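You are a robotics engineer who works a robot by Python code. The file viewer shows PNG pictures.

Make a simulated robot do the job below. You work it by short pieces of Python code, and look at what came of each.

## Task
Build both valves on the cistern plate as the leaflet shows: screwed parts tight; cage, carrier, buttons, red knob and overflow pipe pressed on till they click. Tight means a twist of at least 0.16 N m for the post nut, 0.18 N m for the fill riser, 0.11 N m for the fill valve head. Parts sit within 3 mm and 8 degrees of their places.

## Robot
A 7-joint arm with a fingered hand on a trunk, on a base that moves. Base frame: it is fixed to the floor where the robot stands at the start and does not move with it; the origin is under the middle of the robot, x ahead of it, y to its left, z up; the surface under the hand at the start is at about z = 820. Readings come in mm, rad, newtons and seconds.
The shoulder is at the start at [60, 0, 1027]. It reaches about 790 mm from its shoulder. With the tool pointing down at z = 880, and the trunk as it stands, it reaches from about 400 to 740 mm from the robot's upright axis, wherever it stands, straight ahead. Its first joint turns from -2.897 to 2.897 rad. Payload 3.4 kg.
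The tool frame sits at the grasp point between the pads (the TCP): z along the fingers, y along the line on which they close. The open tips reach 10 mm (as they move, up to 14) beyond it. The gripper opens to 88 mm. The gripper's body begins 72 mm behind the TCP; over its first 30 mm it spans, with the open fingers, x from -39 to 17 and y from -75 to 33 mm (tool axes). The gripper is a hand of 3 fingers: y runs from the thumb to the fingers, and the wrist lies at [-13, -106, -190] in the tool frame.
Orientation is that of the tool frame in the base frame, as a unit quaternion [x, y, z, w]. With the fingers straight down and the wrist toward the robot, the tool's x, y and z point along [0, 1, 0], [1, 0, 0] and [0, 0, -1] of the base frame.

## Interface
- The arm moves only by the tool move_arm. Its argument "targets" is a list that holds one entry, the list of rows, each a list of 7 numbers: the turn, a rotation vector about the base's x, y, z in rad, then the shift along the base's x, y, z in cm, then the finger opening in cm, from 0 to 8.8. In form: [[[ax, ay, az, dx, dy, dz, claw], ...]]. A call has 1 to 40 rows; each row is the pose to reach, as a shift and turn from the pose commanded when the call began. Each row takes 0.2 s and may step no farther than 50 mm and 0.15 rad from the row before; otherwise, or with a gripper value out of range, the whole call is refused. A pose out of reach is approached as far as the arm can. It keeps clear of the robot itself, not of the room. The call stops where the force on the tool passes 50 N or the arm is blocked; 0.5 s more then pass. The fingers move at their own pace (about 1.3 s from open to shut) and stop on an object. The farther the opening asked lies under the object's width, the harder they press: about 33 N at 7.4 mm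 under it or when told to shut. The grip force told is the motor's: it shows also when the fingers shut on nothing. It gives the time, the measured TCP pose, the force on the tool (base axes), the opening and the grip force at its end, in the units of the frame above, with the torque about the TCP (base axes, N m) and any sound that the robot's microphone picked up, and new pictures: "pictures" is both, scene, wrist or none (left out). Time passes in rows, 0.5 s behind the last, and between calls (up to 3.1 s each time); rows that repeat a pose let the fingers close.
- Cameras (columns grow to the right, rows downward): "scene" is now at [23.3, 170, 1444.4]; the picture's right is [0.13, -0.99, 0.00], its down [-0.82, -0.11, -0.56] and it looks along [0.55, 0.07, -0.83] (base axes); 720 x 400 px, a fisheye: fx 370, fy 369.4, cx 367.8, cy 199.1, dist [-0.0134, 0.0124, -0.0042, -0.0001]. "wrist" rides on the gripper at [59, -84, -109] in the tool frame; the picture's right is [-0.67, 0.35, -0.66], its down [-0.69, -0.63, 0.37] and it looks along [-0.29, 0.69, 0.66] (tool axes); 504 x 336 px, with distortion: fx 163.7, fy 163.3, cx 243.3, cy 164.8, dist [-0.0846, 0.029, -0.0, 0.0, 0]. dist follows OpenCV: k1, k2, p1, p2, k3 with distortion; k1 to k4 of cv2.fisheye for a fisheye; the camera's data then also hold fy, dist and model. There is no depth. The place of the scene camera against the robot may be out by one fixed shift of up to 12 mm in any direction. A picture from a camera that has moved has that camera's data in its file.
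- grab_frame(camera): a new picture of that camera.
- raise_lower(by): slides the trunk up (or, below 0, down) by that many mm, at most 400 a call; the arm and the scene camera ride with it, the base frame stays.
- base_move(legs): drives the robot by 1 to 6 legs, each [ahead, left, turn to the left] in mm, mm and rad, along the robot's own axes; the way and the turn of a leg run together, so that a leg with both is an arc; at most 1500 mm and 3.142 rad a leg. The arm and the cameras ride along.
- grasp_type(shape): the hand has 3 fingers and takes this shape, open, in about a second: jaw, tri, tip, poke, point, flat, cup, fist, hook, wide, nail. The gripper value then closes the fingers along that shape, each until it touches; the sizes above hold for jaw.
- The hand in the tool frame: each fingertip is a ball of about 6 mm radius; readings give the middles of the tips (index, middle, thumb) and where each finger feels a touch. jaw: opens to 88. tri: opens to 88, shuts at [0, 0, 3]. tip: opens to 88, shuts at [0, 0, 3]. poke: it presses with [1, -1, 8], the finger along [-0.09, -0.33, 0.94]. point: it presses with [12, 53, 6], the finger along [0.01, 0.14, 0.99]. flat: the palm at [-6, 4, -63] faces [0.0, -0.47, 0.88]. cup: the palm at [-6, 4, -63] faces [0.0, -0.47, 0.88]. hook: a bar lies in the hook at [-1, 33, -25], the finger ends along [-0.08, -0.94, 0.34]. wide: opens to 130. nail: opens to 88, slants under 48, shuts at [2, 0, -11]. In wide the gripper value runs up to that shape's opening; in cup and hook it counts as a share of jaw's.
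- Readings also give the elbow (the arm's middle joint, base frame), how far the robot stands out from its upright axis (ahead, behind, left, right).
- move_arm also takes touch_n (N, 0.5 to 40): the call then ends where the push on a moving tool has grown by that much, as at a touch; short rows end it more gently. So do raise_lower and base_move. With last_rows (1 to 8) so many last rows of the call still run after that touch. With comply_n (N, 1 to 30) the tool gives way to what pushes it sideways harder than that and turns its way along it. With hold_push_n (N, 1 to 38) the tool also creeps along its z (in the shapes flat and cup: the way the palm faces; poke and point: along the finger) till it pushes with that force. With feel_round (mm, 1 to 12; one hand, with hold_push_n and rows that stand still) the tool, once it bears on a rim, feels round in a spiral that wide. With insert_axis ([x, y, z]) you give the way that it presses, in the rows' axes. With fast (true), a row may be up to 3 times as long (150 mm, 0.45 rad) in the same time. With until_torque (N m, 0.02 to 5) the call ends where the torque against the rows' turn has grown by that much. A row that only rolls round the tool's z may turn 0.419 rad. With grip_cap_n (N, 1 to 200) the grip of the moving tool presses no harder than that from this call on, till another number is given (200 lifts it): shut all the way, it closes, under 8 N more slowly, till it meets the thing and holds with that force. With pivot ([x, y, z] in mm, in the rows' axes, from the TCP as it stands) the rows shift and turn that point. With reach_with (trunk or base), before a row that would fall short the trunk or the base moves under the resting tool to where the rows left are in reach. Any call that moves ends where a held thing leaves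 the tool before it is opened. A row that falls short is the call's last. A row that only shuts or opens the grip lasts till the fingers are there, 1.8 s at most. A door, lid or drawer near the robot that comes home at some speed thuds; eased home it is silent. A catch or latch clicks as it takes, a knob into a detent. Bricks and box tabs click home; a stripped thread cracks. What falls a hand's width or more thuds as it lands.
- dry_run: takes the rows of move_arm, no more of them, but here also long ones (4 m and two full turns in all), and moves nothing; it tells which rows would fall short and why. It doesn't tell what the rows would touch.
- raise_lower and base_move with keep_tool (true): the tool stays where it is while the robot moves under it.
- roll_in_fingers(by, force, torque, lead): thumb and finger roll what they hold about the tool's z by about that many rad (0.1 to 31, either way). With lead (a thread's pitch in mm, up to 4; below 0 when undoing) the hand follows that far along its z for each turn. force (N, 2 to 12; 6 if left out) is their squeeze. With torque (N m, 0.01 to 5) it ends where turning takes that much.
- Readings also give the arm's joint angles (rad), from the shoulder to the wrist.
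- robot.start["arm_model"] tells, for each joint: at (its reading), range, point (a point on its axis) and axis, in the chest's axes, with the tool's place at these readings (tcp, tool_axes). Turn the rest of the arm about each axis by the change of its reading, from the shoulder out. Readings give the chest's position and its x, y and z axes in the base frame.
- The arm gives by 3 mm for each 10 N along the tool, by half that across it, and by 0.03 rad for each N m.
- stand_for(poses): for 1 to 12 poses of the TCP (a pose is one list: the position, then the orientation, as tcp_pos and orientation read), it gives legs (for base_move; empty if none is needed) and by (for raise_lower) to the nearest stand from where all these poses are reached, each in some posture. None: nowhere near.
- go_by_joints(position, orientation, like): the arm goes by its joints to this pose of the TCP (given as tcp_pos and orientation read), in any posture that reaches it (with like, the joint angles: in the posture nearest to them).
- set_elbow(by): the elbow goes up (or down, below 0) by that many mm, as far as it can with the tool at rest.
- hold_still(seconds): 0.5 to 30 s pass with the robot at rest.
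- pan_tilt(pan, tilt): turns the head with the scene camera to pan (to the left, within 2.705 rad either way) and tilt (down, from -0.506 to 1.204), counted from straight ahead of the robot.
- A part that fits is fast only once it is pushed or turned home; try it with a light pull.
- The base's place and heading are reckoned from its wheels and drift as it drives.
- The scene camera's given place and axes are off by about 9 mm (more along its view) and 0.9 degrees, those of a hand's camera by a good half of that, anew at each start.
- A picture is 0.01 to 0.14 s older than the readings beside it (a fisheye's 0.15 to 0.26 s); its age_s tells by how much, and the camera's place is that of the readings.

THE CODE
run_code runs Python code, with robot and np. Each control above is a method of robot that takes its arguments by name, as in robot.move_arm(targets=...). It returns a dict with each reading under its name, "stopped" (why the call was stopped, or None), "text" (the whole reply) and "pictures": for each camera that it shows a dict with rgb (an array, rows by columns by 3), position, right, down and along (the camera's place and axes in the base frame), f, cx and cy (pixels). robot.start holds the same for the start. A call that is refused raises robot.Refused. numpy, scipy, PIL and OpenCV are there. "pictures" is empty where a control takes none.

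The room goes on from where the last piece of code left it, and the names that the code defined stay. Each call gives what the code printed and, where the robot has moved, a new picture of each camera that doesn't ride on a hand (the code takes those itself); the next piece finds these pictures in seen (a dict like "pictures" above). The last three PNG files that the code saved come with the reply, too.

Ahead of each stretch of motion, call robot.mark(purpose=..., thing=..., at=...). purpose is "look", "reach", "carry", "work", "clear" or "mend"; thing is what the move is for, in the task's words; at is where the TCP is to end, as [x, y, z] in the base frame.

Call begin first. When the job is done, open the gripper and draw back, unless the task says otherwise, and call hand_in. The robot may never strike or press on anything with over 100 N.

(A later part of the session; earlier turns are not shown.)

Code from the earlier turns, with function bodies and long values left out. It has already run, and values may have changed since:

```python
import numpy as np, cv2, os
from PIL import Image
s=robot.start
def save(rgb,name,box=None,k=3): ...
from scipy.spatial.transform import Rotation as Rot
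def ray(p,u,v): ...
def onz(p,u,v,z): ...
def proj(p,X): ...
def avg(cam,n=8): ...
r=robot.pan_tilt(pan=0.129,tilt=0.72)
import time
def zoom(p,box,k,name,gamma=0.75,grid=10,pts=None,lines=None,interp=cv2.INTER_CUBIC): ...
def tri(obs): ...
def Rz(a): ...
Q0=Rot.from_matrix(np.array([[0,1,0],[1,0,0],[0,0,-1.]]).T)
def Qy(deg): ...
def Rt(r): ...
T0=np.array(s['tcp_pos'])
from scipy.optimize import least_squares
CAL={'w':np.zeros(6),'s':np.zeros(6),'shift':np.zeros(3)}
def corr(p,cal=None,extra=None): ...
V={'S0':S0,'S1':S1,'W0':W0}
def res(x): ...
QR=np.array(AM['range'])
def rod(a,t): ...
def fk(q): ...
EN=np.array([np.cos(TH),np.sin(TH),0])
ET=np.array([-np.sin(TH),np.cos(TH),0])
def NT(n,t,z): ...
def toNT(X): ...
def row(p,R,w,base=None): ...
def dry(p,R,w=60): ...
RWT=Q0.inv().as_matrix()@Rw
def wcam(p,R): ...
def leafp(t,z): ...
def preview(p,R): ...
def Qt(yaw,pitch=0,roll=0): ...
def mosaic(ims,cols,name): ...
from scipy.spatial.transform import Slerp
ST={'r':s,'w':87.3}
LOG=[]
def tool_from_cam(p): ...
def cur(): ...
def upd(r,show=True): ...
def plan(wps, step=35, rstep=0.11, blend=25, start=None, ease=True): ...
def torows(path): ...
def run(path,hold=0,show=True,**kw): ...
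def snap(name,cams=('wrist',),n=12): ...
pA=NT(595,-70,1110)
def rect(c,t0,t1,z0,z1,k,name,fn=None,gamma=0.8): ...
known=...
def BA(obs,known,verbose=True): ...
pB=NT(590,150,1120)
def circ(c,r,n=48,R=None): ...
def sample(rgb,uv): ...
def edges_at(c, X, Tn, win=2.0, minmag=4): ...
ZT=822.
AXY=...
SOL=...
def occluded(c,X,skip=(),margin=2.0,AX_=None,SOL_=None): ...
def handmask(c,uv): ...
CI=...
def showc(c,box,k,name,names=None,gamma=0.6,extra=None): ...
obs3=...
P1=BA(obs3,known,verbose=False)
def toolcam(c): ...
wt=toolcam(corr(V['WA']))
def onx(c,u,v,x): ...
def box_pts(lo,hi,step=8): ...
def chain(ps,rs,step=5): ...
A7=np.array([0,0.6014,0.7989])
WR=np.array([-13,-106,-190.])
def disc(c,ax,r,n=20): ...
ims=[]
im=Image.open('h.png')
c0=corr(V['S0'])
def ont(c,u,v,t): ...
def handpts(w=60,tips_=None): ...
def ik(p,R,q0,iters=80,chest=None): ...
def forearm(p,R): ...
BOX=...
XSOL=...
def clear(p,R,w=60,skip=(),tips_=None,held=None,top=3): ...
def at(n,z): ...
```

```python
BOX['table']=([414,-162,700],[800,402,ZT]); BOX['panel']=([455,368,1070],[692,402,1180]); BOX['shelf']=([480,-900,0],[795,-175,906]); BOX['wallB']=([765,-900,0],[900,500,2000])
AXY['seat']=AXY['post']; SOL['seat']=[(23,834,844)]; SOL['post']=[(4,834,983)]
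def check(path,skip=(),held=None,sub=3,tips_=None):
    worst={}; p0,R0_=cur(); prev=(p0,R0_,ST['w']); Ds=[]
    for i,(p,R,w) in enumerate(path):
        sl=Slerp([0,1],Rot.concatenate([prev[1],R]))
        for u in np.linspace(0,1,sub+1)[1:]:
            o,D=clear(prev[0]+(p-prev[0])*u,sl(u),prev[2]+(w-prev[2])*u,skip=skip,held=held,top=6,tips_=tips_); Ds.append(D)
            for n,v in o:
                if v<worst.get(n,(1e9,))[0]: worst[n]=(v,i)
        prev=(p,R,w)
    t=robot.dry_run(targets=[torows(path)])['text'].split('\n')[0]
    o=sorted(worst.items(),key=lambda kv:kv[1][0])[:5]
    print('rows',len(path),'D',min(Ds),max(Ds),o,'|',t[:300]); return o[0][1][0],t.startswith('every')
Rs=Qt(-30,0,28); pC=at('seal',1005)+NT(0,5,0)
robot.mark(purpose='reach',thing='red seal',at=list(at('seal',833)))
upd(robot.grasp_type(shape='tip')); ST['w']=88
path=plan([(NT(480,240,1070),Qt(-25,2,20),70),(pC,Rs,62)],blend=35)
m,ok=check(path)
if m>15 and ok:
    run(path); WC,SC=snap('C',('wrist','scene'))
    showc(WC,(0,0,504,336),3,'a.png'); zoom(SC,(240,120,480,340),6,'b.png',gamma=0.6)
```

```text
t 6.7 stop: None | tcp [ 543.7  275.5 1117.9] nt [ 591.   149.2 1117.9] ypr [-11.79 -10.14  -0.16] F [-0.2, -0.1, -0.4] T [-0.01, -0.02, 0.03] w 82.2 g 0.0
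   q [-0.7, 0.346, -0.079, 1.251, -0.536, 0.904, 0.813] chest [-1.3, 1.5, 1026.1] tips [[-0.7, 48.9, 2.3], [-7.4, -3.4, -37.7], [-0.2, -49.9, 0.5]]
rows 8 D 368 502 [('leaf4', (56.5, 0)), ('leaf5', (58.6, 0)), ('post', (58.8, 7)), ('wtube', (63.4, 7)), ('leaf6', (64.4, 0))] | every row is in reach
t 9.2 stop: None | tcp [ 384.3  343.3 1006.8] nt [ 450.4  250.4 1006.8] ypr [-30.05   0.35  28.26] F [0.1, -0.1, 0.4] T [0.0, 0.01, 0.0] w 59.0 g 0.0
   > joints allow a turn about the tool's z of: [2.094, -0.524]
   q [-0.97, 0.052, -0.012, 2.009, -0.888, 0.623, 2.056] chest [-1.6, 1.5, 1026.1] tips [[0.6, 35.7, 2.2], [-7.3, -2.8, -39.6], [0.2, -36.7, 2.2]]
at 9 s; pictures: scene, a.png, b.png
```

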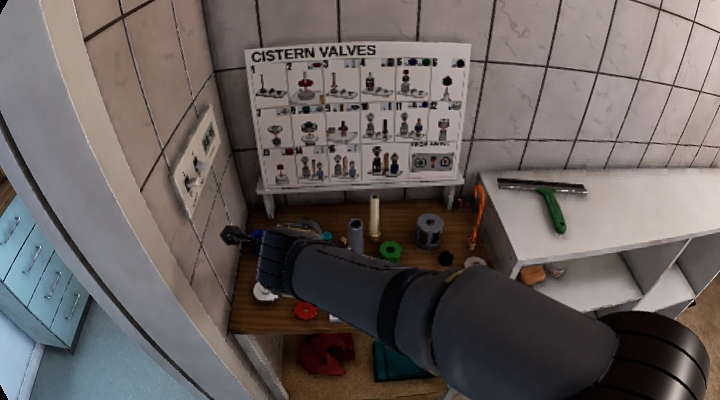

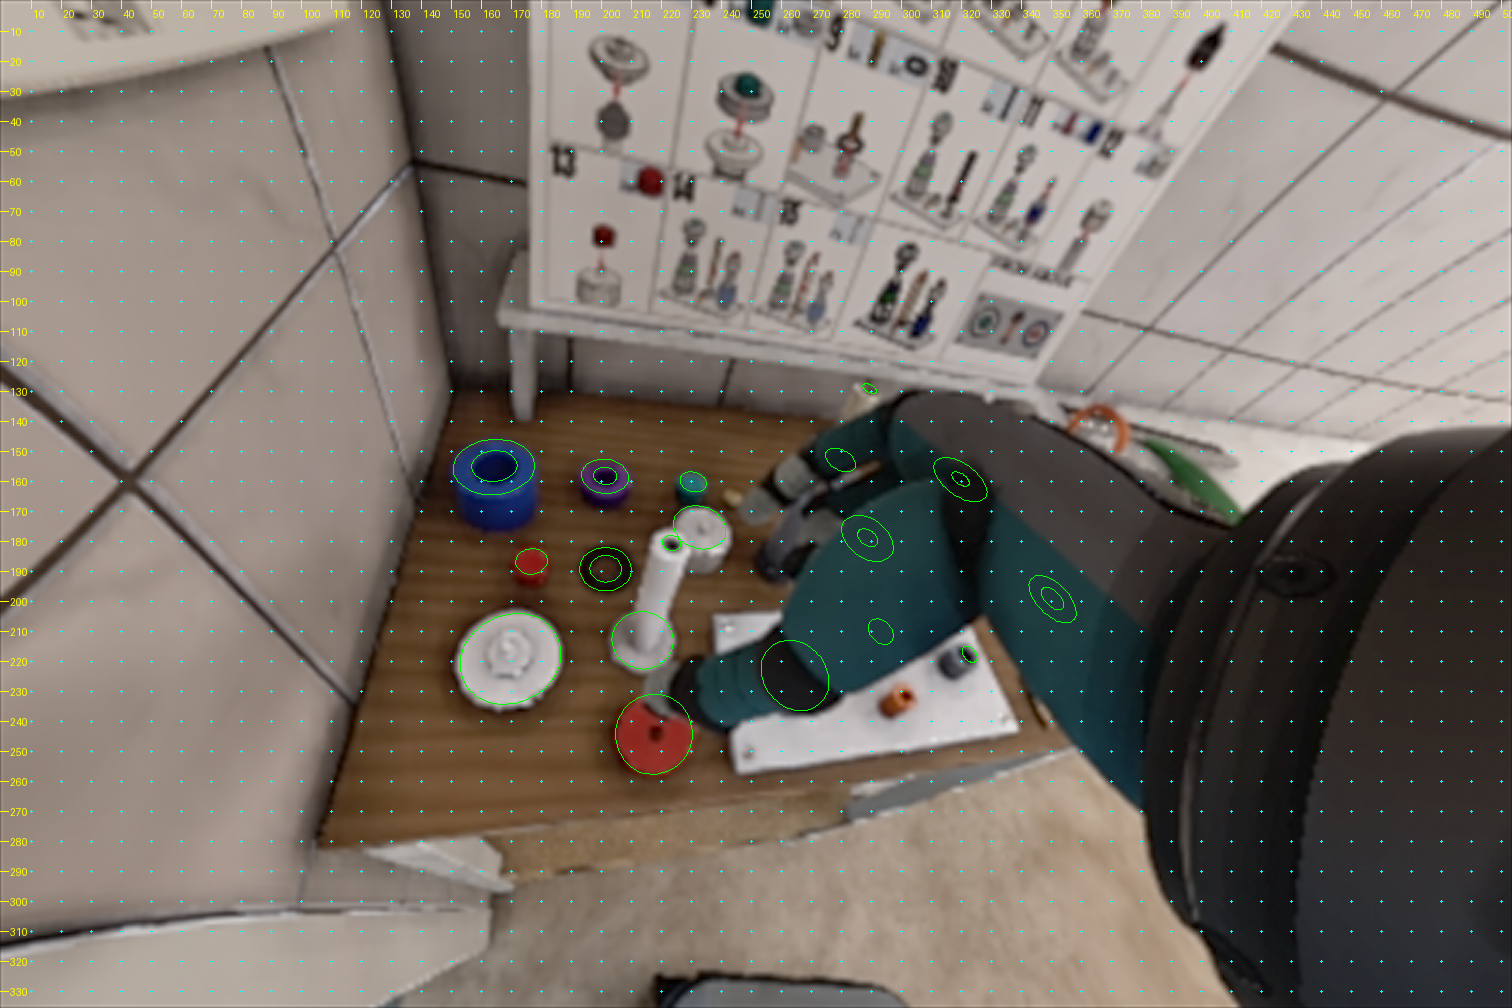

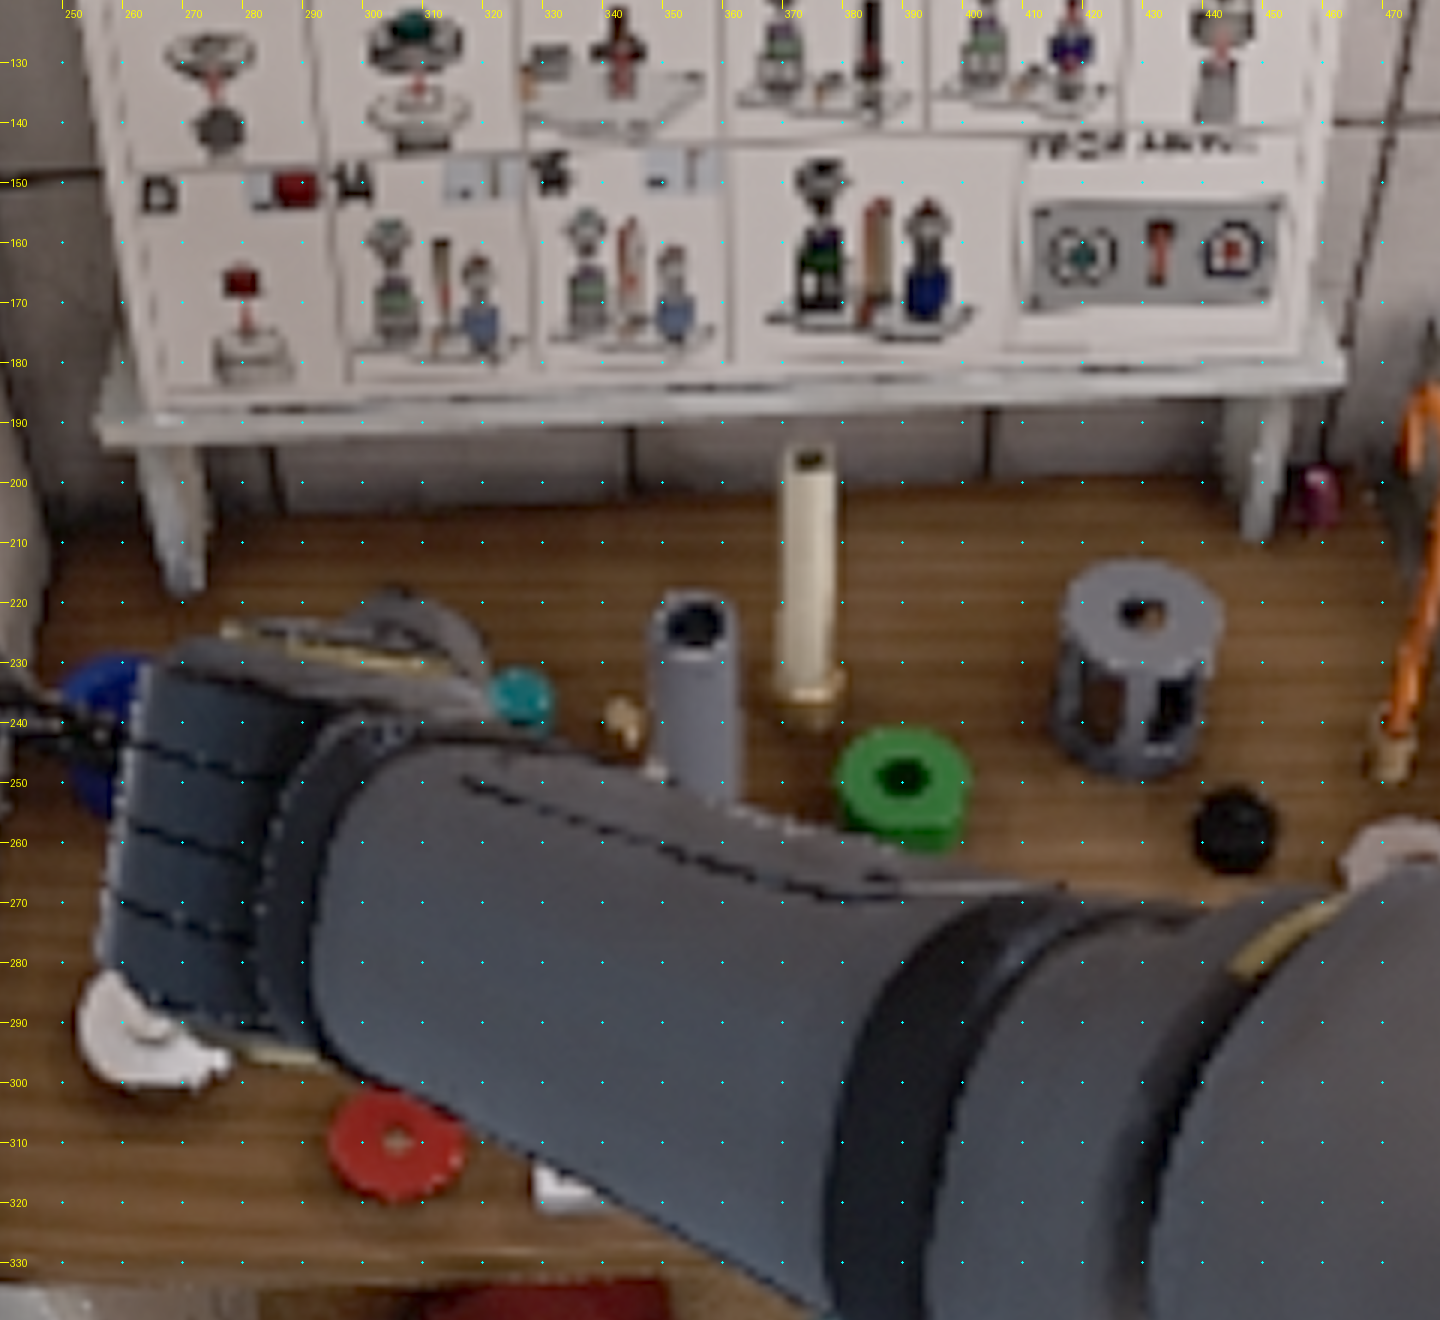

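```python
def hand_occ(c,X,pad=3.0):
    # which 3D points are hidden by the hand (sphere model) in view c
    st=c['state']; T=np.array(st['tcp_pos']); R=Rt(st); H=handpts(st['width'],st['fingertips'])
    Hc=T+R.apply(H[:,:3]); rr=H[:,3]+pad
    if c['model']=='fisheye':
        e=np.array(st['elbow']); w=T+R.apply(WR); sh=np.array(st['chest position'])+[60.5,-0.6,0.3]
        A=np.vstack([chain([w,e],[45,75],step=15),chain([e,sh],[85,85],step=20)]); Hc=np.vstack([Hc,A[:,:3]]); rr=np.r_[rr,A[:,3]]
    else:
        keep=np.linalg.norm(Hc-c['position'],axis=1)>45; keep&=np.linalg.norm(H[:,:3]-[40,-85,-122],axis=1)>32; Hc=Hc[keep]; rr=rr[keep]
    o=c['position']; D=X-o; Ln=np.linalg.norm(D,axis=1); D=D/Ln[:,None]; Q=Hc-o
    al=D@Q.T; d2=(Q*Q).sum(1)[None]-al**2
    return ((d2<rr[None]**2)&(al>0)&(al<Ln[:,None])).any(1)
PLATE=np.array([429.,524,-13,198,834,0.0])  # n0,n1,t0,t1,z,yaw offset
def plate_pts(PL,m=24):
    n0,n1,t0,t1,z,a=PL; u=np.linspace(0.06,0.94,m); 
    E=[np.c_[np.full(m,n1),t0+(t1-t0)*u],np.c_[np.full(m,n0),t0+(t1-t0)*u],np.c_[n0+(n1-n0)*u,np.full(m,t0)],np.c_[n0+(n1-n0)*u,np.full(m,t1)]]
    Q=np.vstack(E); cc=np.array([476,92]); Q=cc+(Q-cc)@np.array([[np.cos(a),np.sin(a)],[-np.sin(a),np.cos(a)]])
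    X=Q[:,:1]*EN+Q[:,1:]*ET+np.array([0,0,z]); Tn=np.vstack([np.tile(ET,(2*m,1)),np.tile(EN,(2*m,1))])
    Nn=np.vstack([np.tile(EN,(m,1)),np.tile(-EN,(m,1)),np.tile(-ET,(m,1)),np.tile(ET,(m,1))])
    return X,Tn,Nn
EXTRA={}
def cam_of(vn): return corr(V[vn],CAL,EXTRA.get(vn))
GONE={}  # view -> set of parts that are not at their start places
def collect(vn,win=1.6,names=None):
    c=cam_of(vn); out=[]; gone=GONE.get(vn,set()); S_={k:v for k,v in SOL.items() if k not in gone}
    for n,(pt,z,r) in CI.items():
        if pt in gone or n in gone or (names and n not in names): continue
        cen=np.array([*AXY[pt],z]); dep=(cen-c['position'])@c['along']
        if dep<30: continue
        uv=proj(c,circ(cen,r,16)); per=np.linalg.norm(np.diff(uv,axis=0),axis=1).sum()
        if per>1500 or per<14: continue
        m=int(np.clip(per/2.0,10,60)); a=np.linspace(0,2*np.pi,m,endpoint=False); Nn=np.c_[np.cos(a),np.sin(a),0*a]; X=cen+Nn*r; Tn=np.c_[-np.sin(a),np.cos(a),0*a]
        e,nr,mag,ok=edges_at(c,X,Tn,win)
        ok&=~occluded(c,X+[0,0,2.5],skip=(pt,'seat'),SOL_={k:v for k,v in S_.items()})&~hand_occ(c,X)
        if n.endswith('_o') or n.endswith('_f'):   # outer rims: only where they are an outline
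            d=c['position']-X; d/=np.linalg.norm(d,axis=1)[:,None]; ok&=(d*Nn).sum(1)<0.03
        if ok.sum()>=5: out.append((n,a[ok],e[ok],nr[ok]))
    X,Tn,Nn=plate_pts(PLATE); e,nr,mag,ok=edges_at(c,X,Tn,win,minmag=12); d=c['position']-X
    ok&=((d*Nn).sum(1)<-5)&~occluded(c,X,SOL_=S_)&~hand_occ(c,X)
    if ok.sum()>3 and not names: out.append(('plate',np.where(ok)[0],e[ok],nr[ok]))
    return out
def BA2(views,obs,known,win=1.6,verbose=True,se=0.35,fixcal=False):
    D={v:collect(v,win) for v in views}
    parts=sorted({CI[n][0] for v in views for n,*_ in D[v] if n!='plate'}); cn=sorted({n for v in views for n,*_ in D[v] if n!='plate'})
    obs=[o for o in obs if o[0] in views]; cnt={}
    for o in obs: cnt[o[1]]=cnt.get(o[1],0)+1
    obs=[o for o in obs if cnt[o[1]]>1]; known=[k for k in known if k[0] in views]
    pn=sorted({o[1] for o in obs}); pi={n:i for i,n in enumerate(pn)}
    G={v:(np.array([pi[o[1]] for o in obs if o[0]==v],int),np.array([o[2] for o in obs if o[0]==v],float).reshape(-1,2),np.array([o[3] for o in obs if o[0]==v],float)) for v in views}
    nv=len(views); o1=17; o2=o1+6*nv; o3=o2+2*len(parts); o4=o3+2*len(cn); o5=o4+6
    x0=np.concatenate([CAL['w'],CAL['s'],CAL['shift'],CAL.get('bias',np.zeros(2))]+[EXTRA.get(v,np.zeros(6)) for v in views]+[AXY[p] for p in parts]+[CI[n][1:] for n in cn]+[PLATE]+[P1[n] for n in pn]).astype(float)
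    pa={p:i for i,p in enumerate(parts)}; ci={n:i for i,n in enumerate(cn)}
    def res(x,split=False):
        cal={'w':x[:6],'s':x[6:12],'shift':x[12:15]}; E=x[o1:o2].reshape(-1,6); A=x[o2:o3].reshape(-1,2); Cc=x[o3:o4].reshape(-1,2); PX=plate_pts(x[o4:o5])[0]; P=x[o5:].reshape(-1,3)
        r=[x[:3]/0.006,x[3:6]/3.5,x[6:9]/0.012,x[9:12]/6,x[12:15]/6,x[15:17]/0.3,E[:,:3].ravel()/0.0015,E[:,3:].ravel()/0.4,(x[o2:o5]-x0[o2:o5])/np.r_[np.full(o5-o2-1,5.),0.02]]; sp={}
        for k,v in enumerate(views):
            c=corr(V[v],cal,E[k]); Xs=[]; 
            for n,a,e,nr in D[v]:
                if n=='plate': Xs.append(PX[a])
                else: z,rr=Cc[ci[n]]; Xs.append(np.c_[A[pa[CI[n][0]]]+rr*np.c_[np.cos(a),np.sin(a)],np.full(len(a),z)])
            if Xs:
                q=((proj(c,np.vstack(Xs))-np.vstack([d[2] for d in D[v]]))*np.vstack([d[3] for d in D[v]])).sum(1); r.append(q/se); sp[v]=q
            i,uv,sg=G[v]
            if len(i): r.append(((proj(c,P[i])-uv)/sg[:,None]).ravel())
            for vv,X,uv,sg in known:
                if vv==v: r.append((proj(c,X)[0]-uv)/sg)
        for n in cn:
            if n.endswith('_o') and n[:-2]+'_i' in ci: r.append([(Cc[ci[n],0]-Cc[ci[n[:-2]+'_i'],0])/0.3])
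        if 'post' in pi and 'postb' in pi: r.append((P[pi['post'],:2]-P[pi['postb'],:2])/1.0)
        return sp if split else np.concatenate(r)
    sol=least_squares(res,x0,loss='soft_l1',x_scale='jac',max_nfev=25); x=sol.x
    sd=np.sqrt(np.diag(np.linalg.pinv(sol.jac.T@sol.jac)))
    CAL.update(w=x[:6].copy(),s=x[6:12].copy(),shift=x[12:15].copy())
    for k,v in enumerate(views): EXTRA[v]=x[o1:o2].reshape(-1,6)[k].copy()
    for p in parts: AXY[p]=x[o2:o3].reshape(-1,2)[pa[p]].copy()
    AXY['seat']=AXY['post']
    for n in cn: CI[n][1:]=[float(u) for u in x[o3:o4].reshape(-1,2)[ci[n]]]
    PLATE[:]=x[o4:o5]
    for n in pn: P1[n]=x[o5:].reshape(-1,3)[pi[n]].copy()
    print('cost',round(sol.cost,1),'n',len(sol.fun),'\nw',x[:6].round(4),sd[:6].round(4),'\ns',x[6:15].round(4))
    if verbose:
        for v,q in res(x,True).items(): print(v,len(q),'mad',np.median(np.abs(q)).round(2),EXTRA[v].round(4))
        for n in cn: print(n,AXY[CI[n][0]].round(1),sd[o2:o3].reshape(-1,2)[pa[CI[n][0]]].round(1),'z,r',np.round(CI[n][1:],1),sd[o3:o4].reshape(-1,2)[ci[n]].round(1))
        print('plate',PLATE.round(3))
CI['seal_i']=['seal',834,4.5]
vs=['W0','WA','WB','WC','S0','S1','SA']
t0=time.time()
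BA2(vs,obs3,known,win=2.0,verbose=False); BA2(vs,obs3,known,win=1.3); print(time.time()-t0)
```

```text
cost 612.6 n 2504 
w [-3.000e-04  6.600e-03 -6.000e-04 -9.259e-01  8.122e-01 -5.280e-02] [0.0021 0.0016 0.0018 0.663  0.6991 1.0735] 
s [-1.5900e-02 -5.4000e-03 -1.6600e-02  6.8870e-01  6.5732e+00  4.4884e+00
  1.8977e+00 -4.5660e-01 -3.1764e+00]
cost 574.3 n 2598 
w [-2.000e-04  6.600e-03 -1.000e-03 -6.856e-01  7.662e-01  4.606e-01] [0.0021 0.0015 0.0018 0.6516 0.6956 1.044 ] 
s [-1.5900e-02 -4.9000e-03 -1.6700e-02  7.1310e-01  6.3792e+00  4.9071e+00
  1.7921e+00 -4.9030e-01 -2.9691e+00]
W0 397 mad 0.16 [ 2.000e-04  1.200e-03 -1.900e-03 -7.538e-01  1.051e-01  3.553e-01]
WA 196 mad 0.13 [-1.000e-04 -2.000e-04  8.000e-04  2.733e-01  3.098e-01  1.668e-01]
WB 412 mad 0.17 [-1.500e-03 -5.000e-04 -2.000e-04 -2.768e-01 -2.590e-02 -2.005e-01]
WC 177 mad 0.15 [ 6.000e-04 -9.000e-04  1.000e-04  3.323e-01 -2.454e-01 -7.212e-01]
S0 332 mad 0.19 [ 0.0004 -0.0005 -0.0011 -0.0471 -0.0274  0.0358]
S1 331 mad 0.2 [-0.0002  0.0012  0.0004 -0.0516 -0.1437  0.0318]
SA 335 mad 0.17 [-0.0005 -0.0003  0.0005  0.1094  0.175  -0.0809]
blue_i [534.3 477.7] [0.9 0.8] z,r [860.3  14.8] [1.  0.1]
blue_o [534.3 477.7] [0.9 0.8] z,r [860.6  26.9] [1.1 0.1]
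cage_i [615.3 111.1] [0.9 0.7] z,r [885.2   9. ] [0.9 0.1]
cage_o [615.3 111.1] [0.9 0.7] z,r [885.3  28.8] [0.9 0.2]
carrier_o [415.9 427.2] [0.9 0.8] z,r [841.   27.5] [1.1 0.2]
chrome_i [544.3   1.9] [1.1 0.8] z,r [837.4  12.7] [1.  0.1]
chrome_o [544.3   1.9] [1.1 0.8] z,r [837.5  25.8] [1.  0.1]
green_i [556.9 190.8] [0.9 0.7] z,r [848.3   9.6] [0.9 0.1]
green_o [556.9 190.8] [0.9 0.7] z,r [848.9  23.5] [0.9 0.1]
head_o [528.8 326.9] [0.9 0.7] z,r [849.2  20.5] [1.  0.2]
inlet_i [459.7 127.9] [1.1 0.7] z,r [861.2   7.7] [1.4 0.2]
knob_o [483.2 437. ] [1.1 0.9] z,r [834.7   9.9] [1.4 0.3]
osock_i [468.6 195.2] [0.9 0.7] z,r [854.7   9.5] [0.9 0.1]
ovf_i [606.1 234.1] [0.9 0.7] z,r [951.2   5.8] [0.9 0.1]
purple_i [567.9 406.6] [0.9 0.7] z,r [838.6   9.3] [1.1 0.1]
purple_o [567.9 406.6] [0.9 0.7] z,r [838.7  18.9] [1.1 0.2]
riser_i [529.9 260.9] [0.8 0.6] z,r [943.4  10.6] [0.9 0.1]
seal_i [388.5 336.7] [0.9 0.7] z,r [835.1   4.3] [1.1 0.2]
seal_o [388.5 336.7] [0.9 0.7] z,r [835.3  21.6] [1.  0.1]
seat_o [432.8 255.5] [0.9 0.7] z,r [843.7  24.8] [1.  0.2]
teal_o [583.6 338.5] [0.9 0.7] z,r [839.3  11.5] [1.1 0.3]
washer_i [496.5 387.8] [0.9 0.7] z,r [825.5  10.1] [1.  0.1]
washer_o [496.5 387.8] [0.9 0.7] z,r [826.8  19.4] [1.1 0.1]
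wtube_f [446.8 353.3] [0.9 0.7] z,r [827.1  20.9] [1.  0.1]
wtube_i [446.8 353.3] [0.9 0.7] z,r [935.8   4.9] [1.  0.1]
plate [ 4.28448e+02  5.28215e+02 -1.48920e+01  1.98235e+02  8.33888e+02
  3.00000e-03]
39.44441294670105
at 9 s; pictures: none, as the robot has not moved
```

```python
SHAPE={'s':'tip'}
def handpts(w=60,tips_=None):
    h=w/2+6; tipm=SHAPE['s'] in('tip','nail')
    if tips_ is None:
        th,ix_,mi=np.array([0,-h,2.]),np.array([0 if tipm else 5,h,2.]),np.array([-7.3,-3,-39.] if tipm else [-9,h,2.])
    else: th,ix_,mi=np.array(tips_[2]),np.array(tips_[0]),np.array(tips_[1]); h=(ix_[1]-th[1])/2
    k=(50-h)/44.
    parts=[chain([th,th+[0,5-12*k,-15],[-2,-32+8*k,-39],[-4,-15,-57],[-6,-10,-76]],[6.5,8.5,10,16,17]),
      chain([ix_,ix_+[2,-4+12*k,-11],[6,40-12*k,-27],[11,18,-66]],[6,6.5,7.5,9.5])]
    if mi[2]<-20: parts.append(chain([mi,[-9,10,-29],[-12,24,-33],[-13,20,-68]],[6,6.5,7.5,9.5]))
    else: parts.append(chain([mi,mi+[-1,-4+12*k,-11],[-12,41-12*k,-28],[-13,20,-68]],[6,6.5,7.5,9.5]))
    for x in (4,-11,-26): parts.append(chain([[x,20,-84],[x,-5,-92],[x,-40,-112]],[13,17,17],step=8))
    for d_ in (20,40,60,76): parts.append(np.c_[disc(WR+A7*d_,A7,25,12),np.full(12,10.)])
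    parts.append(chain([[65,-91,-116],[65,-91,-116.1]],[18,18])); parts.append(chain([[60,-90,-120],[15,-72,-130]],[9,9]))
    parts.append(np.array([[*WR,48.]]))
    return np.vstack(parts)
SOL.update(cage=[(29,822,885)],seat=[(25,834,844)],seal=[(21.6,831,835)],wtube=[(8.5,822,936),(21,822,827)],blue=[(27,822,861)],chrome=[(26,826,837.5)],washer=[(19.4,822,826.5)],head=[(21,822,850)],carrier=[(28,832,842),(12,822,848)])
pD=at('seal',868)
path=plan([(at('seal',960)+NT(-4,3,0),Rs,60),(pD,Rs,58)])
m,ok=check(path)
if m>8 and ok:
    run(path); WD,SD=snap('D',('wrist','scene'))
    showc(WD,(130,110,330,300),7.5,'a.png',extra=[proj(WD,chain([at('post',844),at('post',983)],[0,0])[:,:3])])
```

```text
rows 6 D 336 365 [('wtube', (21.4, 5)), ('seal', (27.5, 5)), ('post', (29.5, 5)), ('plate', (37.0, 5)), ('table', (37.7, 5))] | every row is in reach
t 11.1 stop: None | tcp [389.3 336.5 868. ] nt [453.8 242.7 868. ] ypr [-29.96  -0.32  27.94] F [-0.9, 0.5, 0.6] T [0.01, 0.01, 0.0] w 59.8 g 0.0
   > joints allow a turn about the tool's z of: [2.793, -0.175]
   q [-1.028, 0.36, -0.094, 2.149, -1.609, 0.443, 2.88] chest [-1.5, 1.6, 1026.1] tips [[-0.2, 34.4, 4.1], [-7.3, -2.8, -39.6], [0.1, -36.4, 2.6]]
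at 11 s; pictures: scene, a.png
```

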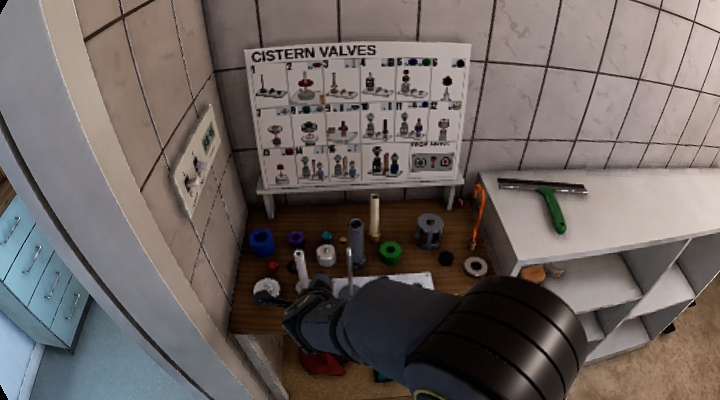

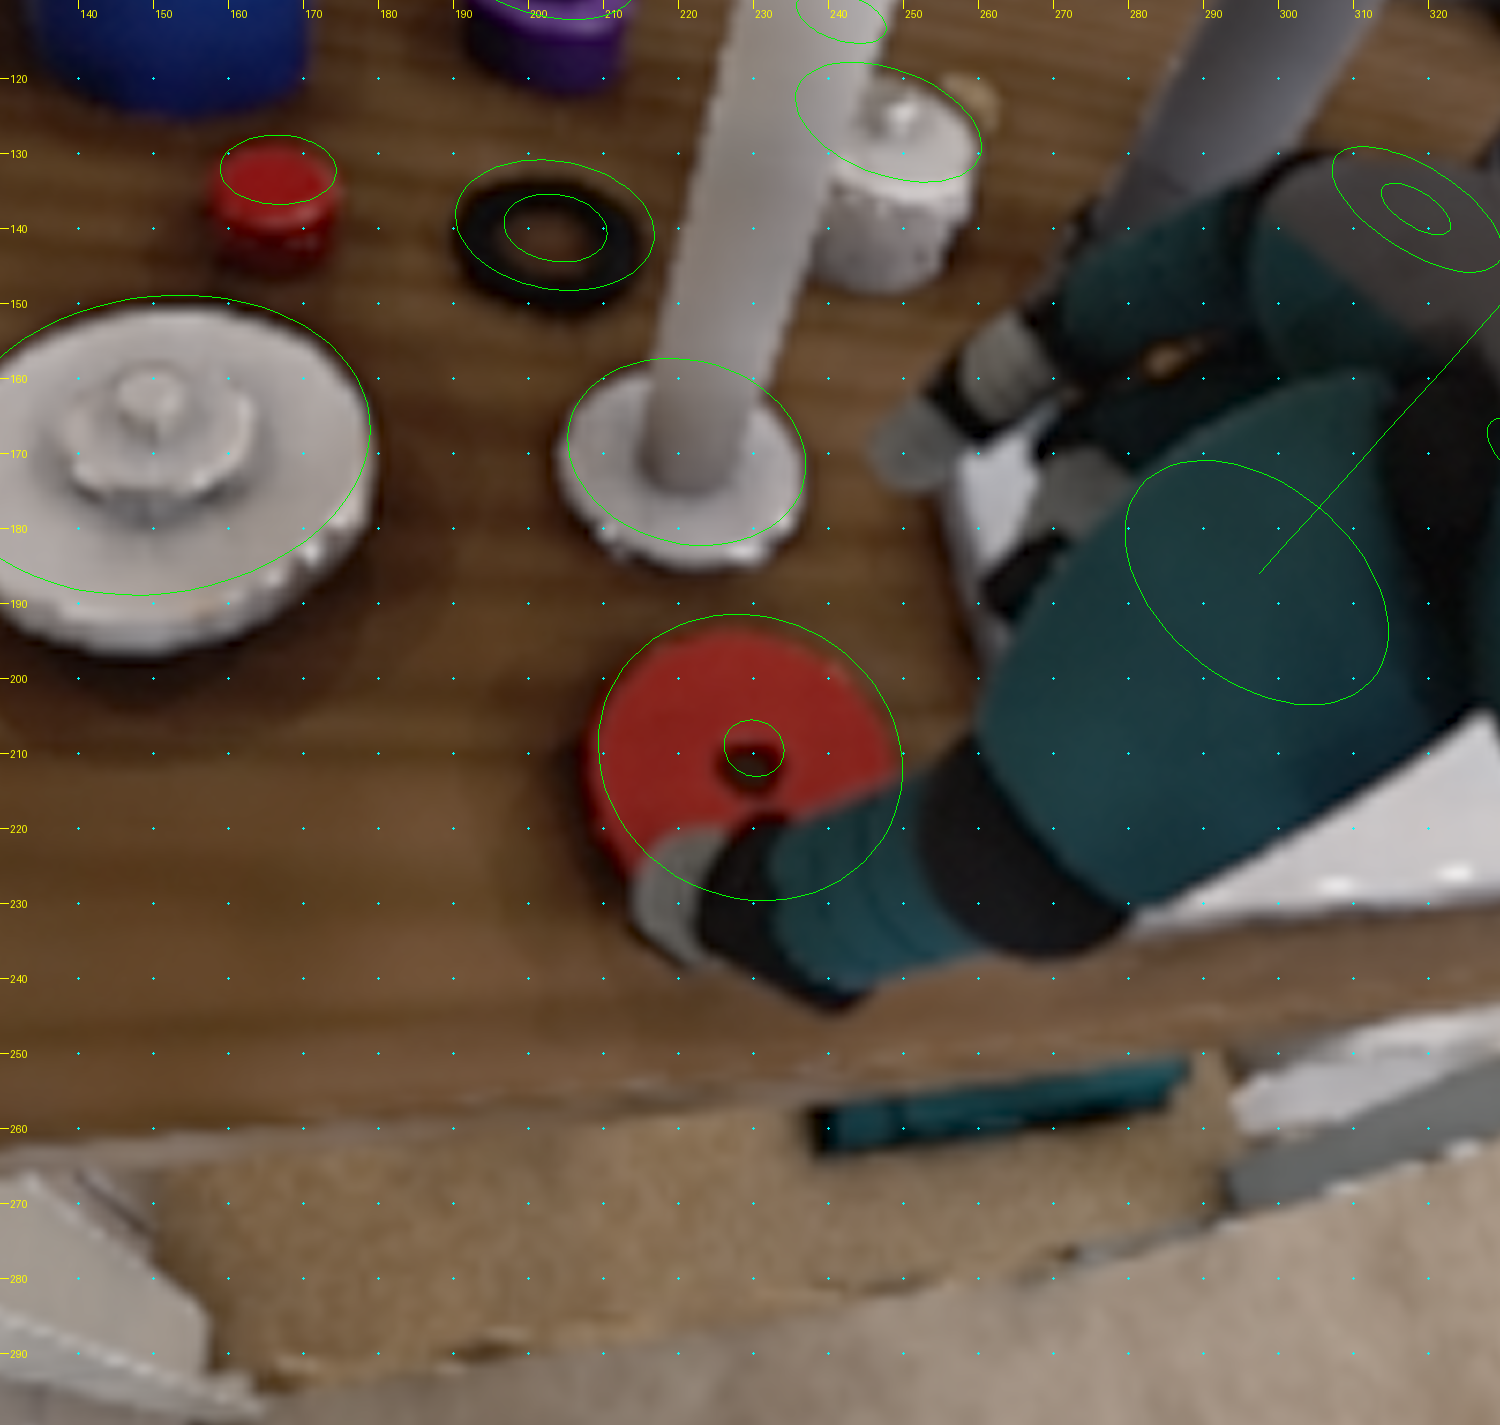

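```python
def fitview(vn,wins=(3.5,2,1.3),sr=0.02,st=5.,verbose=True,init=None):
    EXTRA[vn]=np.zeros(6) if init is None else np.array(init,float)
    for win in wins:
        D=collect(vn,win); PX=plate_pts(PLATE)[0]; Xs=[]
        for n,a,e,nr in D:
            if n=='plate': Xs.append(PX[a])
            else: pt,z,rr=CI[n]; Xs.append(np.c_[AXY[pt]+rr*np.c_[np.cos(a),np.sin(a)],np.full(len(a),z)])
        X=np.vstack(Xs); E=np.vstack([d[2] for d in D]); N=np.vstack([d[3] for d in D])
        f=lambda x: np.r_[((proj(corr(V[vn],CAL,x),X)-E)*N).sum(1)/0.35,x[:3]/sr,x[3:]/st]
        so=least_squares(f,EXTRA[vn],loss='soft_l1',x_scale='jac'); EXTRA[vn]=so.x
    sd=np.sqrt(np.diag(np.linalg.inv(so.jac.T@so.jac)))
    if verbose: print(vn,'n',len(X),[(d[0],len(d[1])) for d in D],'mad',np.median(np.abs(so.fun[:-6]*.35)).round(2),'\n  rot',so.x[:3].round(4),sd[:3].round(4),'tr',so.x[3:].round(2),sd[3:].round(2))
    return cam_of(vn)
c=fitview('WD'); 
showc(c,(0,0,504,336),3,'a.png')
c=fitview('WD',sr=0.001); c=fitview('WD',st=0.2)
for vn in ('W0','WA','WB','WC','WD'):
    st_=V[vn]['state']; Rc=tool_from_cam(V[vn]); q=np.array(st_['joint angles']); tp,tR,_,_=fk(q); ch=np.array(st_['chest position']); CA=np.array(st_['chest axes']).T
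    print(vn,'cam vs quat',(Rc*Rt(st_).inv()).as_rotvec().round(4),'campos',Rt(st_).inv().apply(V[vn]['position']-np.array(st_['tcp_pos'])).round(1),'fk-read',(CA@tp+ch-st_['tcp_pos']).round(1),(Rot.from_matrix(CA@tR)*Rt(st_).inv()).as_rotvec().round(4))
```

```text
WD n 228 [('blue_i', 24), ('blue_o', 24), ('purple_i', 12), ('purple_o', 13), ('cage_o', 6), ('washer_i', 9), ('washer_o', 18), ('riser_i', 15), ('wtube_i', 12), ('wtube_f', 15), ('seal_o', 22), ('carrier_o', 35), ('head_o', 9), ('knob_o', 9), ('seal_i', 5)] mad 0.23 
  rot [ 0.0002 -0.0008  0.0015] [0.0008 0.0011 0.0009] tr [ 2.03 -0.36  1.39] [0.18 0.24 0.23]
WD n 229 [('blue_i', 24), ('blue_o', 24), ('purple_i', 12), ('purple_o', 13), ('cage_o', 7), ('washer_i', 9), ('washer_o', 18), ('riser_i', 15), ('wtube_i', 12), ('wtube_f', 15), ('seal_o', 22), ('carrier_o', 35), ('head_o', 9), ('knob_o', 9), ('seal_i', 5)] mad 0.22 
  rot [-0.0001 -0.0006  0.0009] [0.0006 0.0008 0.0008] tr [ 2.03 -0.23  1.45] [0.16 0.19 0.19]
WD n 228 [('blue_i', 24), ('blue_o', 24), ('purple_i', 12), ('purple_o', 13), ('cage_o', 6), ('washer_i', 9), ('washer_o', 18), ('riser_i', 15), ('wtube_i', 12), ('wtube_f', 15), ('seal_o', 22), ('carrier_o', 35), ('head_o', 9), ('knob_o', 9), ('seal_i', 5)] mad 0.24 
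  rot [-0.0003 -0.0025  0.0007] [0.0007 0.001  0.0008] tr [ 1.78 -0.13  1.06] [0.18 0.18 0.22]
W0 cam vs quat [-0.     -0.     -0.0028] campos [  59.4  -84.8 -110.6] fk-read [-1.5 -0.3  0.1] [-0.001   0.0006 -0.0034]
WA cam vs quat [ 0.0006  0.0028 -0.0008] campos [  58.7  -84.8 -110.3] fk-read [ 0.2 -0.3 -0. ] [ 0.      0.0008 -0.0003]
WB cam vs quat [ 0.0023  0.0004 -0.0013] campos [  57.3  -85.  -111.2] fk-read [-1.  -1.8  1.4] [ 0.0027 -0.0014  0.0003]
WC cam vs quat [ 0.0002  0.0013 -0.0019] campos [  58.7  -84.1 -110.2] fk-read [-0.7 -0.8  0.1] [ 0.0029  0.0005 -0.0019]
WD cam vs quat [ 0.0011  0.0019 -0.0025] campos [  57.1  -85.  -109.9] fk-read [-1.2 -1.6 -1.2] [-0.0003  0.002  -0.0021]
at 11 s; pictures: a.png
```

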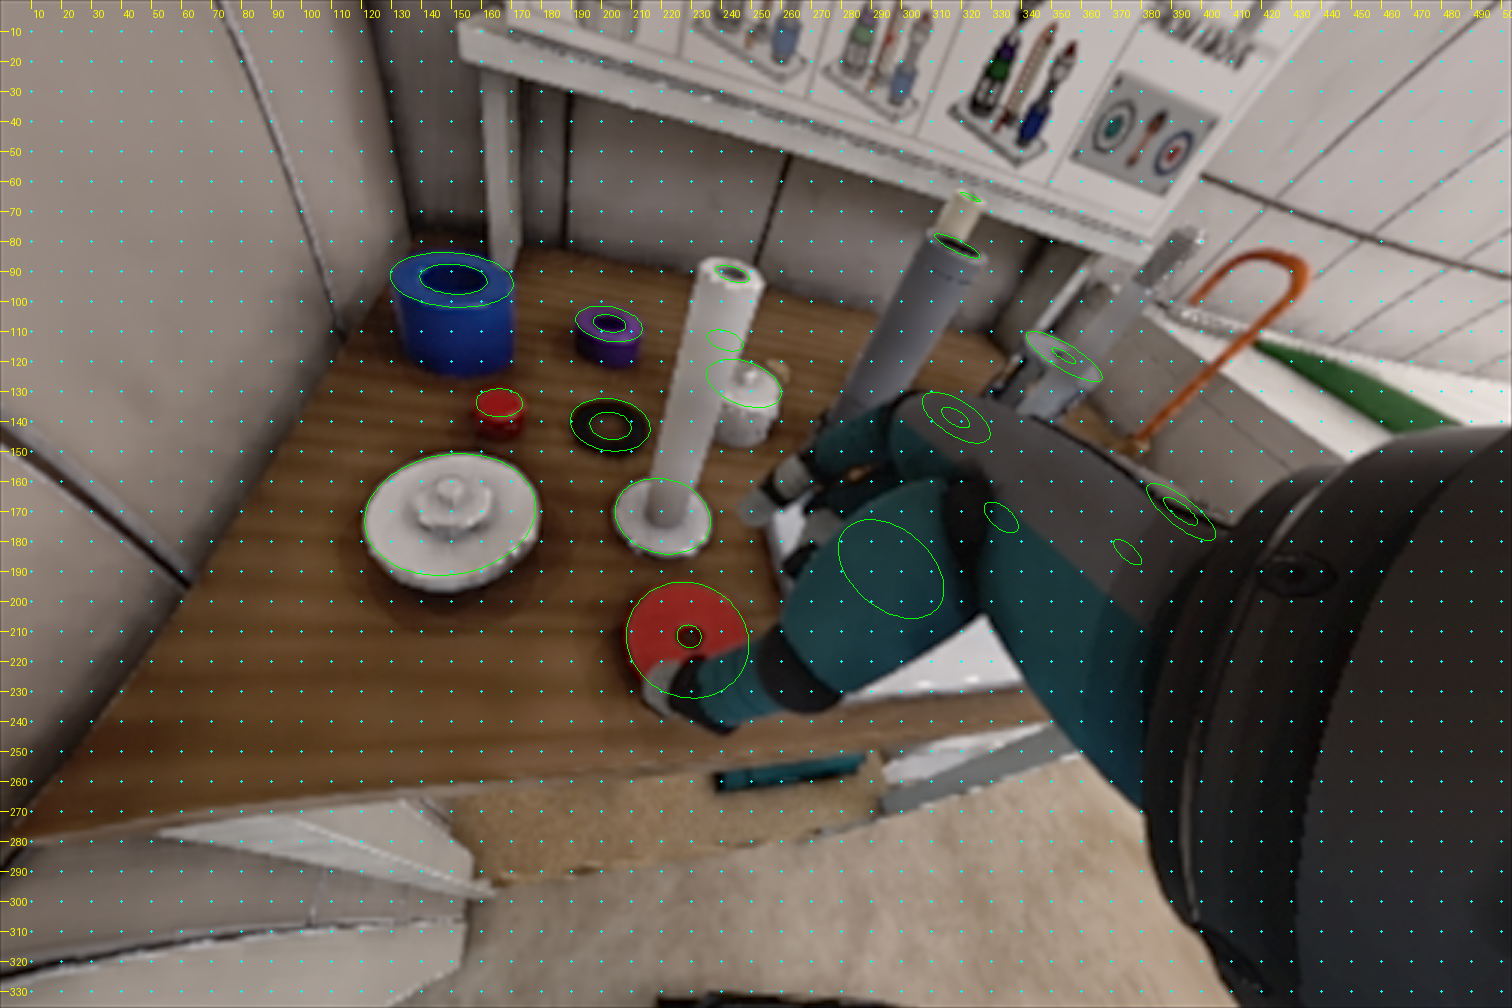

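```python
import inspect
SIGT=[0.9]
def BA2(views,obs,known,win=1.6,verbose=True,se=0.35,prior=None):
    D={v:collect(v,win) for v in views}
    parts=sorted({CI[n][0] for v in views for n,*_ in D[v] if n!='plate'}); cn=sorted({n for v in views for n,*_ in D[v] if n!='plate'})
    obs=[o for o in obs if o[0] in views]; cnt={}
    for o in obs: cnt[o[1]]=cnt.get(o[1],0)+1
    obs=[o for o in obs if cnt[o[1]]>1]; known=[k for k in known if k[0] in views]
    pn=sorted({o[1] for o in obs}); pi={n:i for i,n in enumerate(pn)}
    G={v:(np.array([pi[o[1]] for o in obs if o[0]==v],int),np.array([o[2] for o in obs if o[0]==v],float).reshape(-1,2),np.array([o[3] for o in obs if o[0]==v],float)) for v in views}
    nv=len(views); o1=15; o2=o1+6*nv; o3=o2+2*len(parts); o4=o3+2*len(cn); o5=o4+6
    x0=np.concatenate([CAL['w'],CAL['s'],CAL['shift']]+[EXTRA.get(v,np.zeros(6)) for v in views]+[AXY[p] for p in parts]+[CI[n][1:] for n in cn]+[PLATE]+[P1[n] for n in pn]).astype(float)
    pa={p:i for i,p in enumerate(parts)}; ci={n:i for i,n in enumerate(cn)}
    E0=np.array([(prior or {}).get(v,np.zeros(6)) for v in views])
    def res(x,split=False):
        cal={'w':x[:6],'s':x[6:12],'shift':x[12:15]}; E=x[o1:o2].reshape(-1,6); A=x[o2:o3].reshape(-1,2); Cc=x[o3:o4].reshape(-1,2); PX=plate_pts(x[o4:o5])[0]; P=x[o5:].reshape(-1,3)
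        r=[x[:3]/0.006,x[3:6]/3.5,x[6:9]/0.012,x[9:12]/6,x[12:15]/6,(E-E0)[:,:3].ravel()/0.0015,(E-E0)[:,3:].ravel()/SIGT[0],(x[o2:o5]-x0[o2:o5])/np.r_[np.full(o5-o2-1,20.),0.02]]; sp={}
        for k,v in enumerate(views):
            c=corr(V[v],cal,E[k]); Xs=[]; 
            for n,a,e,nr in D[v]:
                if n=='plate': Xs.append(PX[a])
                else: z,rr=Cc[ci[n]]; Xs.append(np.c_[A[pa[CI[n][0]]]+rr*np.c_[np.cos(a),np.sin(a)],np.full(len(a),z)])
            if Xs:
                q=((proj(c,np.vstack(Xs))-np.vstack([d[2] for d in D[v]]))*np.vstack([d[3] for d in D[v]])).sum(1); r.append(q/se); sp[v]=q
            i,uv,sg=G[v]
            if len(i): r.append(((proj(c,P[i])-uv)/sg[:,None]).ravel())
            for vv,X,uv,sg in known:
                if vv==v: r.append((proj(c,X)[0]-uv)/sg)
        for n in cn:
            if n.endswith('_o') and n[:-2]+'_i' in ci: r.append([(Cc[ci[n],0]-Cc[ci[n[:-2]+'_i'],0])/0.3])
        if 'post' in pi and 'postb' in pi: r.append((P[pi['post'],:2]-P[pi['postb'],:2])/1.0)
        return sp if split else np.concatenate(r)
    sol=least_squares(res,x0,loss='soft_l1',x_scale='jac',max_nfev=15); x=sol.x
    sd=np.sqrt(np.diag(np.linalg.pinv(sol.jac.T@sol.jac)))
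    CAL.update(w=x[:6].copy(),s=x[6:12].copy(),shift=x[12:15].copy())
    for k,v in enumerate(views): EXTRA[v]=x[o1:o2].reshape(-1,6)[k].copy()
    for p in parts: AXY[p]=x[o2:o3].reshape(-1,2)[pa[p]].copy()
    AXY['seat']=AXY['post']
    for n in cn: CI[n][1:]=[float(u) for u in x[o3:o4].reshape(-1,2)[ci[n]]]
    PLATE[:]=x[o4:o5]
    for n in pn: P1[n]=x[o5:].reshape(-1,3)[pi[n]].copy()
    print('cost',round(sol.cost,1),'n',len(sol.fun),'\nw',x[:6].round(4),sd[:6].round(4),'\ns',x[6:15].round(4))
    if verbose:
        for v,q in res(x,True).items(): print(v,len(q),'mad',np.median(np.abs(q)).round(2),EXTRA[v].round(4))
        for n in cn: print(n,AXY[CI[n][0]].round(1),sd[o2:o3].reshape(-1,2)[pa[CI[n][0]]].round(1),'z,r',np.round(CI[n][1:],1),sd[o3:o4].reshape(-1,2)[ci[n]].round(1))
        print('plate',PLATE.round(3))
np.set_printoptions(suppress=True,linewidth=200)
fitview('WD',verbose=False); vs=['W0','WA','WB','WC','WD','S0','S1','SA']
BA2(vs,obs3,known,win=1.3)
# the commanded poses, rebuilt from the rows that were sent
tg=[(pA,Qt(0,10)),(pB,Qt(-12,10)),(pC,Rs),(pD,Rs)]; ms=[r,LOG[0],LOG[2],LOG[3]]
cm=[(T0.copy(),Q0)]
for (p,R),m_ in zip(tg,ms): cm.append((cm[-1][0]+p-np.array(m_['tcp_pos']),R*Rt(m_).inv()*cm[-1][1]))
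for vn,(p,R) in zip(('W0','WA','WB','WC','WD'),cm):
    V[vn]['cmd']=(p,R); c=cam_of(vn); st_=V[vn]['state']; q=np.array(st_['joint angles']); tp,tR,_,_=fk(q); ch=np.array(st_['chest position']); CA=np.array(st_['chest axes']).T
    M=np.stack([c['right'],c['down'],c['along']],1); Rc=Rot.from_matrix(M@RWT.T); tc=c['position']-Rc.apply([58.5,-84.5,-110.3])
    print(vn,'seen-cmd',(tc-p).round(1),(Rc*R.inv()).as_rotvec().round(4),'seen-read',(tc-st_['tcp_pos']).round(1),'seen-fk',(tc-CA@tp-ch).round(1))
```

```text
cost 623.8 n 2822 
w [-0.0007  0.0068 -0.0027 -0.9454  0.2555  0.3131] [0.0021 0.0018 0.0019 0.9022 0.8995 1.6017] 
s [-0.0161 -0.0037 -0.0178  0.2495  5.7341  4.2898  0.2509 -0.2185 -3.1419]
W0 398 mad 0.15 [-0.0003  0.0004 -0.0023 -1.4061  0.3094  0.61  ]
WA 197 mad 0.13 [-0.0006  0.0002  0.0005  0.6755  0.0405  0.1809]
WB 413 mad 0.18 [-0.0016 -0.0019  0.     -0.7713  0.3075 -0.9204]
WC 177 mad 0.15 [ 0.0016 -0.0001  0.0001  0.028  -0.3275 -1.6056]
WD 228 mad 0.15 [ 0.0005 -0.0002  0.0005  1.0393 -0.3279  0.5183]
S0 330 mad 0.19 [ 0.0005 -0.0005 -0.0013 -0.2082 -0.1864  0.0595]
S1 327 mad 0.2 [-0.0001  0.0011  0.0006 -0.0189 -0.2625 -0.0468]
SA 330 mad 0.17 [-0.0008 -0.0003  0.0004  0.235   0.4886 -0.0754]
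blue_i [534.2 478.2] [1.5 1.1] z,r [859.2  14.8] [1.8 0.1]
blue_o [534.2 478.2] [1.5 1.1] z,r [859.4  26.9] [1.8 0.1]
cage_i [616.  110.7] [1.4 1. ] z,r [883.9   9.1] [1.7 0.1]
cage_o [616.  110.7] [1.4 1. ] z,r [883.9  28.9] [1.7 0.2]
carrier_o [415.4 427.6] [1.4 1. ] z,r [839.3  27.8] [1.8 0.1]
chrome_i [544.7   0.9] [1.4 1.2] z,r [836.   12.8] [1.8 0.1]
chrome_o [544.7   0.9] [1.4 1.2] z,r [836.   25.9] [1.8 0.1]
green_i [557.3 190.6] [1.3 0.9] z,r [846.8   9.6] [1.8 0.1]
green_o [557.3 190.6] [1.3 0.9] z,r [847.4  23.6] [1.8 0.1]
head_o [529.1 327.3] [1.4 0.9] z,r [847.4  20.5] [1.8 0.2]
inlet_i [459.7 127.5] [1.5 1. ] z,r [859.8   7.7] [2.1 0.2]
knob_o [482.8 437.3] [1.5 1.1] z,r [833.4  10.2] [1.9 0.3]
osock_i [468.6 195.2] [1.3 0.9] z,r [853.3   9.5] [1.8 0.1]
ovf_i [606.7 234.4] [1.4 0.9] z,r [949.9   5.9] [1.7 0.1]
purple_i [567.9 407.1] [1.5 1. ] z,r [837.2   9.3] [1.9 0.1]
purple_o [567.9 407.1] [1.5 1. ] z,r [837.3  18.9] [1.9 0.2]
riser_i [529.8 261.2] [1.3 0.8] z,r [942.6  10.6] [1.6 0.1]
seal_i [388. 337.] [1.3 0.9] z,r [833.4   4.2] [1.9 0.1]
seal_o [388. 337.] [1.3 0.9] z,r [833.8  21.7] [1.8 0.1]
seat_o [432.7 255.5] [1.3 0.9] z,r [842.2  24.8] [1.8 0.2]
teal_o [583.9 338.8] [1.4 1. ] z,r [837.   11.9] [2.  0.2]
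washer_i [496.7 388.5] [1.4 1. ] z,r [823.3  10. ] [1.9 0.1]
washer_o [496.7 388.5] [1.4 1. ] z,r [824.5  19.5] [1.9 0.1]
wtube_f [446.7 353.7] [1.3 0.9] z,r [825.1  21. ] [1.8 0.1]
wtube_i [446.7 353.7] [1.3 0.9] z,r [935.1   4.8] [1.6 0.1]
plate [451.868 528.309 -15.573 198.39  832.257   0.004]
W0 seen-cmd [-2.1  0.3  0.6] [-0.0067 -0.003  -0.0035] seen-read [-2.1  0.3  0.6] seen-fk [-0.6  0.6  0.6]
WA seen-cmd [-0.6  0.7  0.4] [-0.0062 -0.0001 -0.0025] seen-read [ 0.2 -0.3 -0.5] seen-fk [ 0.1  0.  -0.5]
WB seen-cmd [-1.2 -0.8 -1.8] [-0.0088 -0.0058  0.001 ] seen-read [-1.2 -1.4 -0.3] seen-fk [-0.2  0.3 -1.6]
WC seen-cmd [-1.1 -0.4 -1.5] [-0.0023  0.0039 -0.0024] seen-read [ 0.2 -0.4 -2.1] seen-fk [ 1.   0.4 -2.3]
WD seen-cmd [-0.5 -1.6 -0.5] [-0.0051 -0.0006 -0.002 ] seen-read [-0.  -1.4 -1.1] seen-fk [1.1 0.2 0.1]
at 11 s; pictures: none, as the robot has not moved
```

```python
PLATE[0]=428.4; ZT=821.
# one fixed nominal camera place in the tool frame: the mean of all views
def nominal_tool():
    ps=[];Rr=[]
    for vn,v in V.items():
        if vn[0]=='W':
            st_=v['state']; R=Rt(st_); ps.append(R.inv().apply(v['position']-np.array(st_['tcp_pos']))); Rr.append(R.inv()*Rot.from_matrix(np.stack([v['right'],v['down'],v['along']],1)))
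    return np.mean(ps,0),Rot.concatenate(Rr).mean().as_matrix()
PWT,RWT=nominal_tool(); print(PWT)
def tcam(v):
    q=dict(v); q.pop('raw',None); q.update(position=PWT,right=RWT[:,0],down=RWT[:,1],along=RWT[:,2]); return corr(q)
def ball_outline(c,cen,r,n=40):
    d=np.array(cen)-c['position']; D=np.linalg.norm(d); d/=D; e1=np.cross(d,[0,0,1.]); e1/=np.linalg.norm(e1); e2=np.cross(d,e1); a=np.linspace(0,2*np.pi,n,endpoint=False)
    N=np.cos(a)[:,None]*e1+np.sin(a)[:,None]*e2; Tn=-np.sin(a)[:,None]*e1+np.cos(a)[:,None]*e2
    return np.array(cen)+r*N*np.sqrt(1-(r/D)**2)-d*r*r/D,Tn,N
ims=[]
for vn in ('WA','WB','WC','WD'):
    c=tcam(V[vn]); tp_=np.array(V[vn]['state']['fingertips'])
    for k in (0,2):
        uv=proj(c,ball_outline(c,tp_[k],6 if k==0 else 6.3)[0]); m=uv.mean(0).round()
        ims.append(zoom(c,(m[0]-16,m[1]-16,m[0]+16,m[1]+16),12,None,gamma=0.55,lines=[np.vstack([uv,uv[:1]])]))
mosaic(ims,4,'a.png')
```

```text
[  58.24349554  -84.7398479  -110.44274305]
at 11 s; pictures: a.png
```

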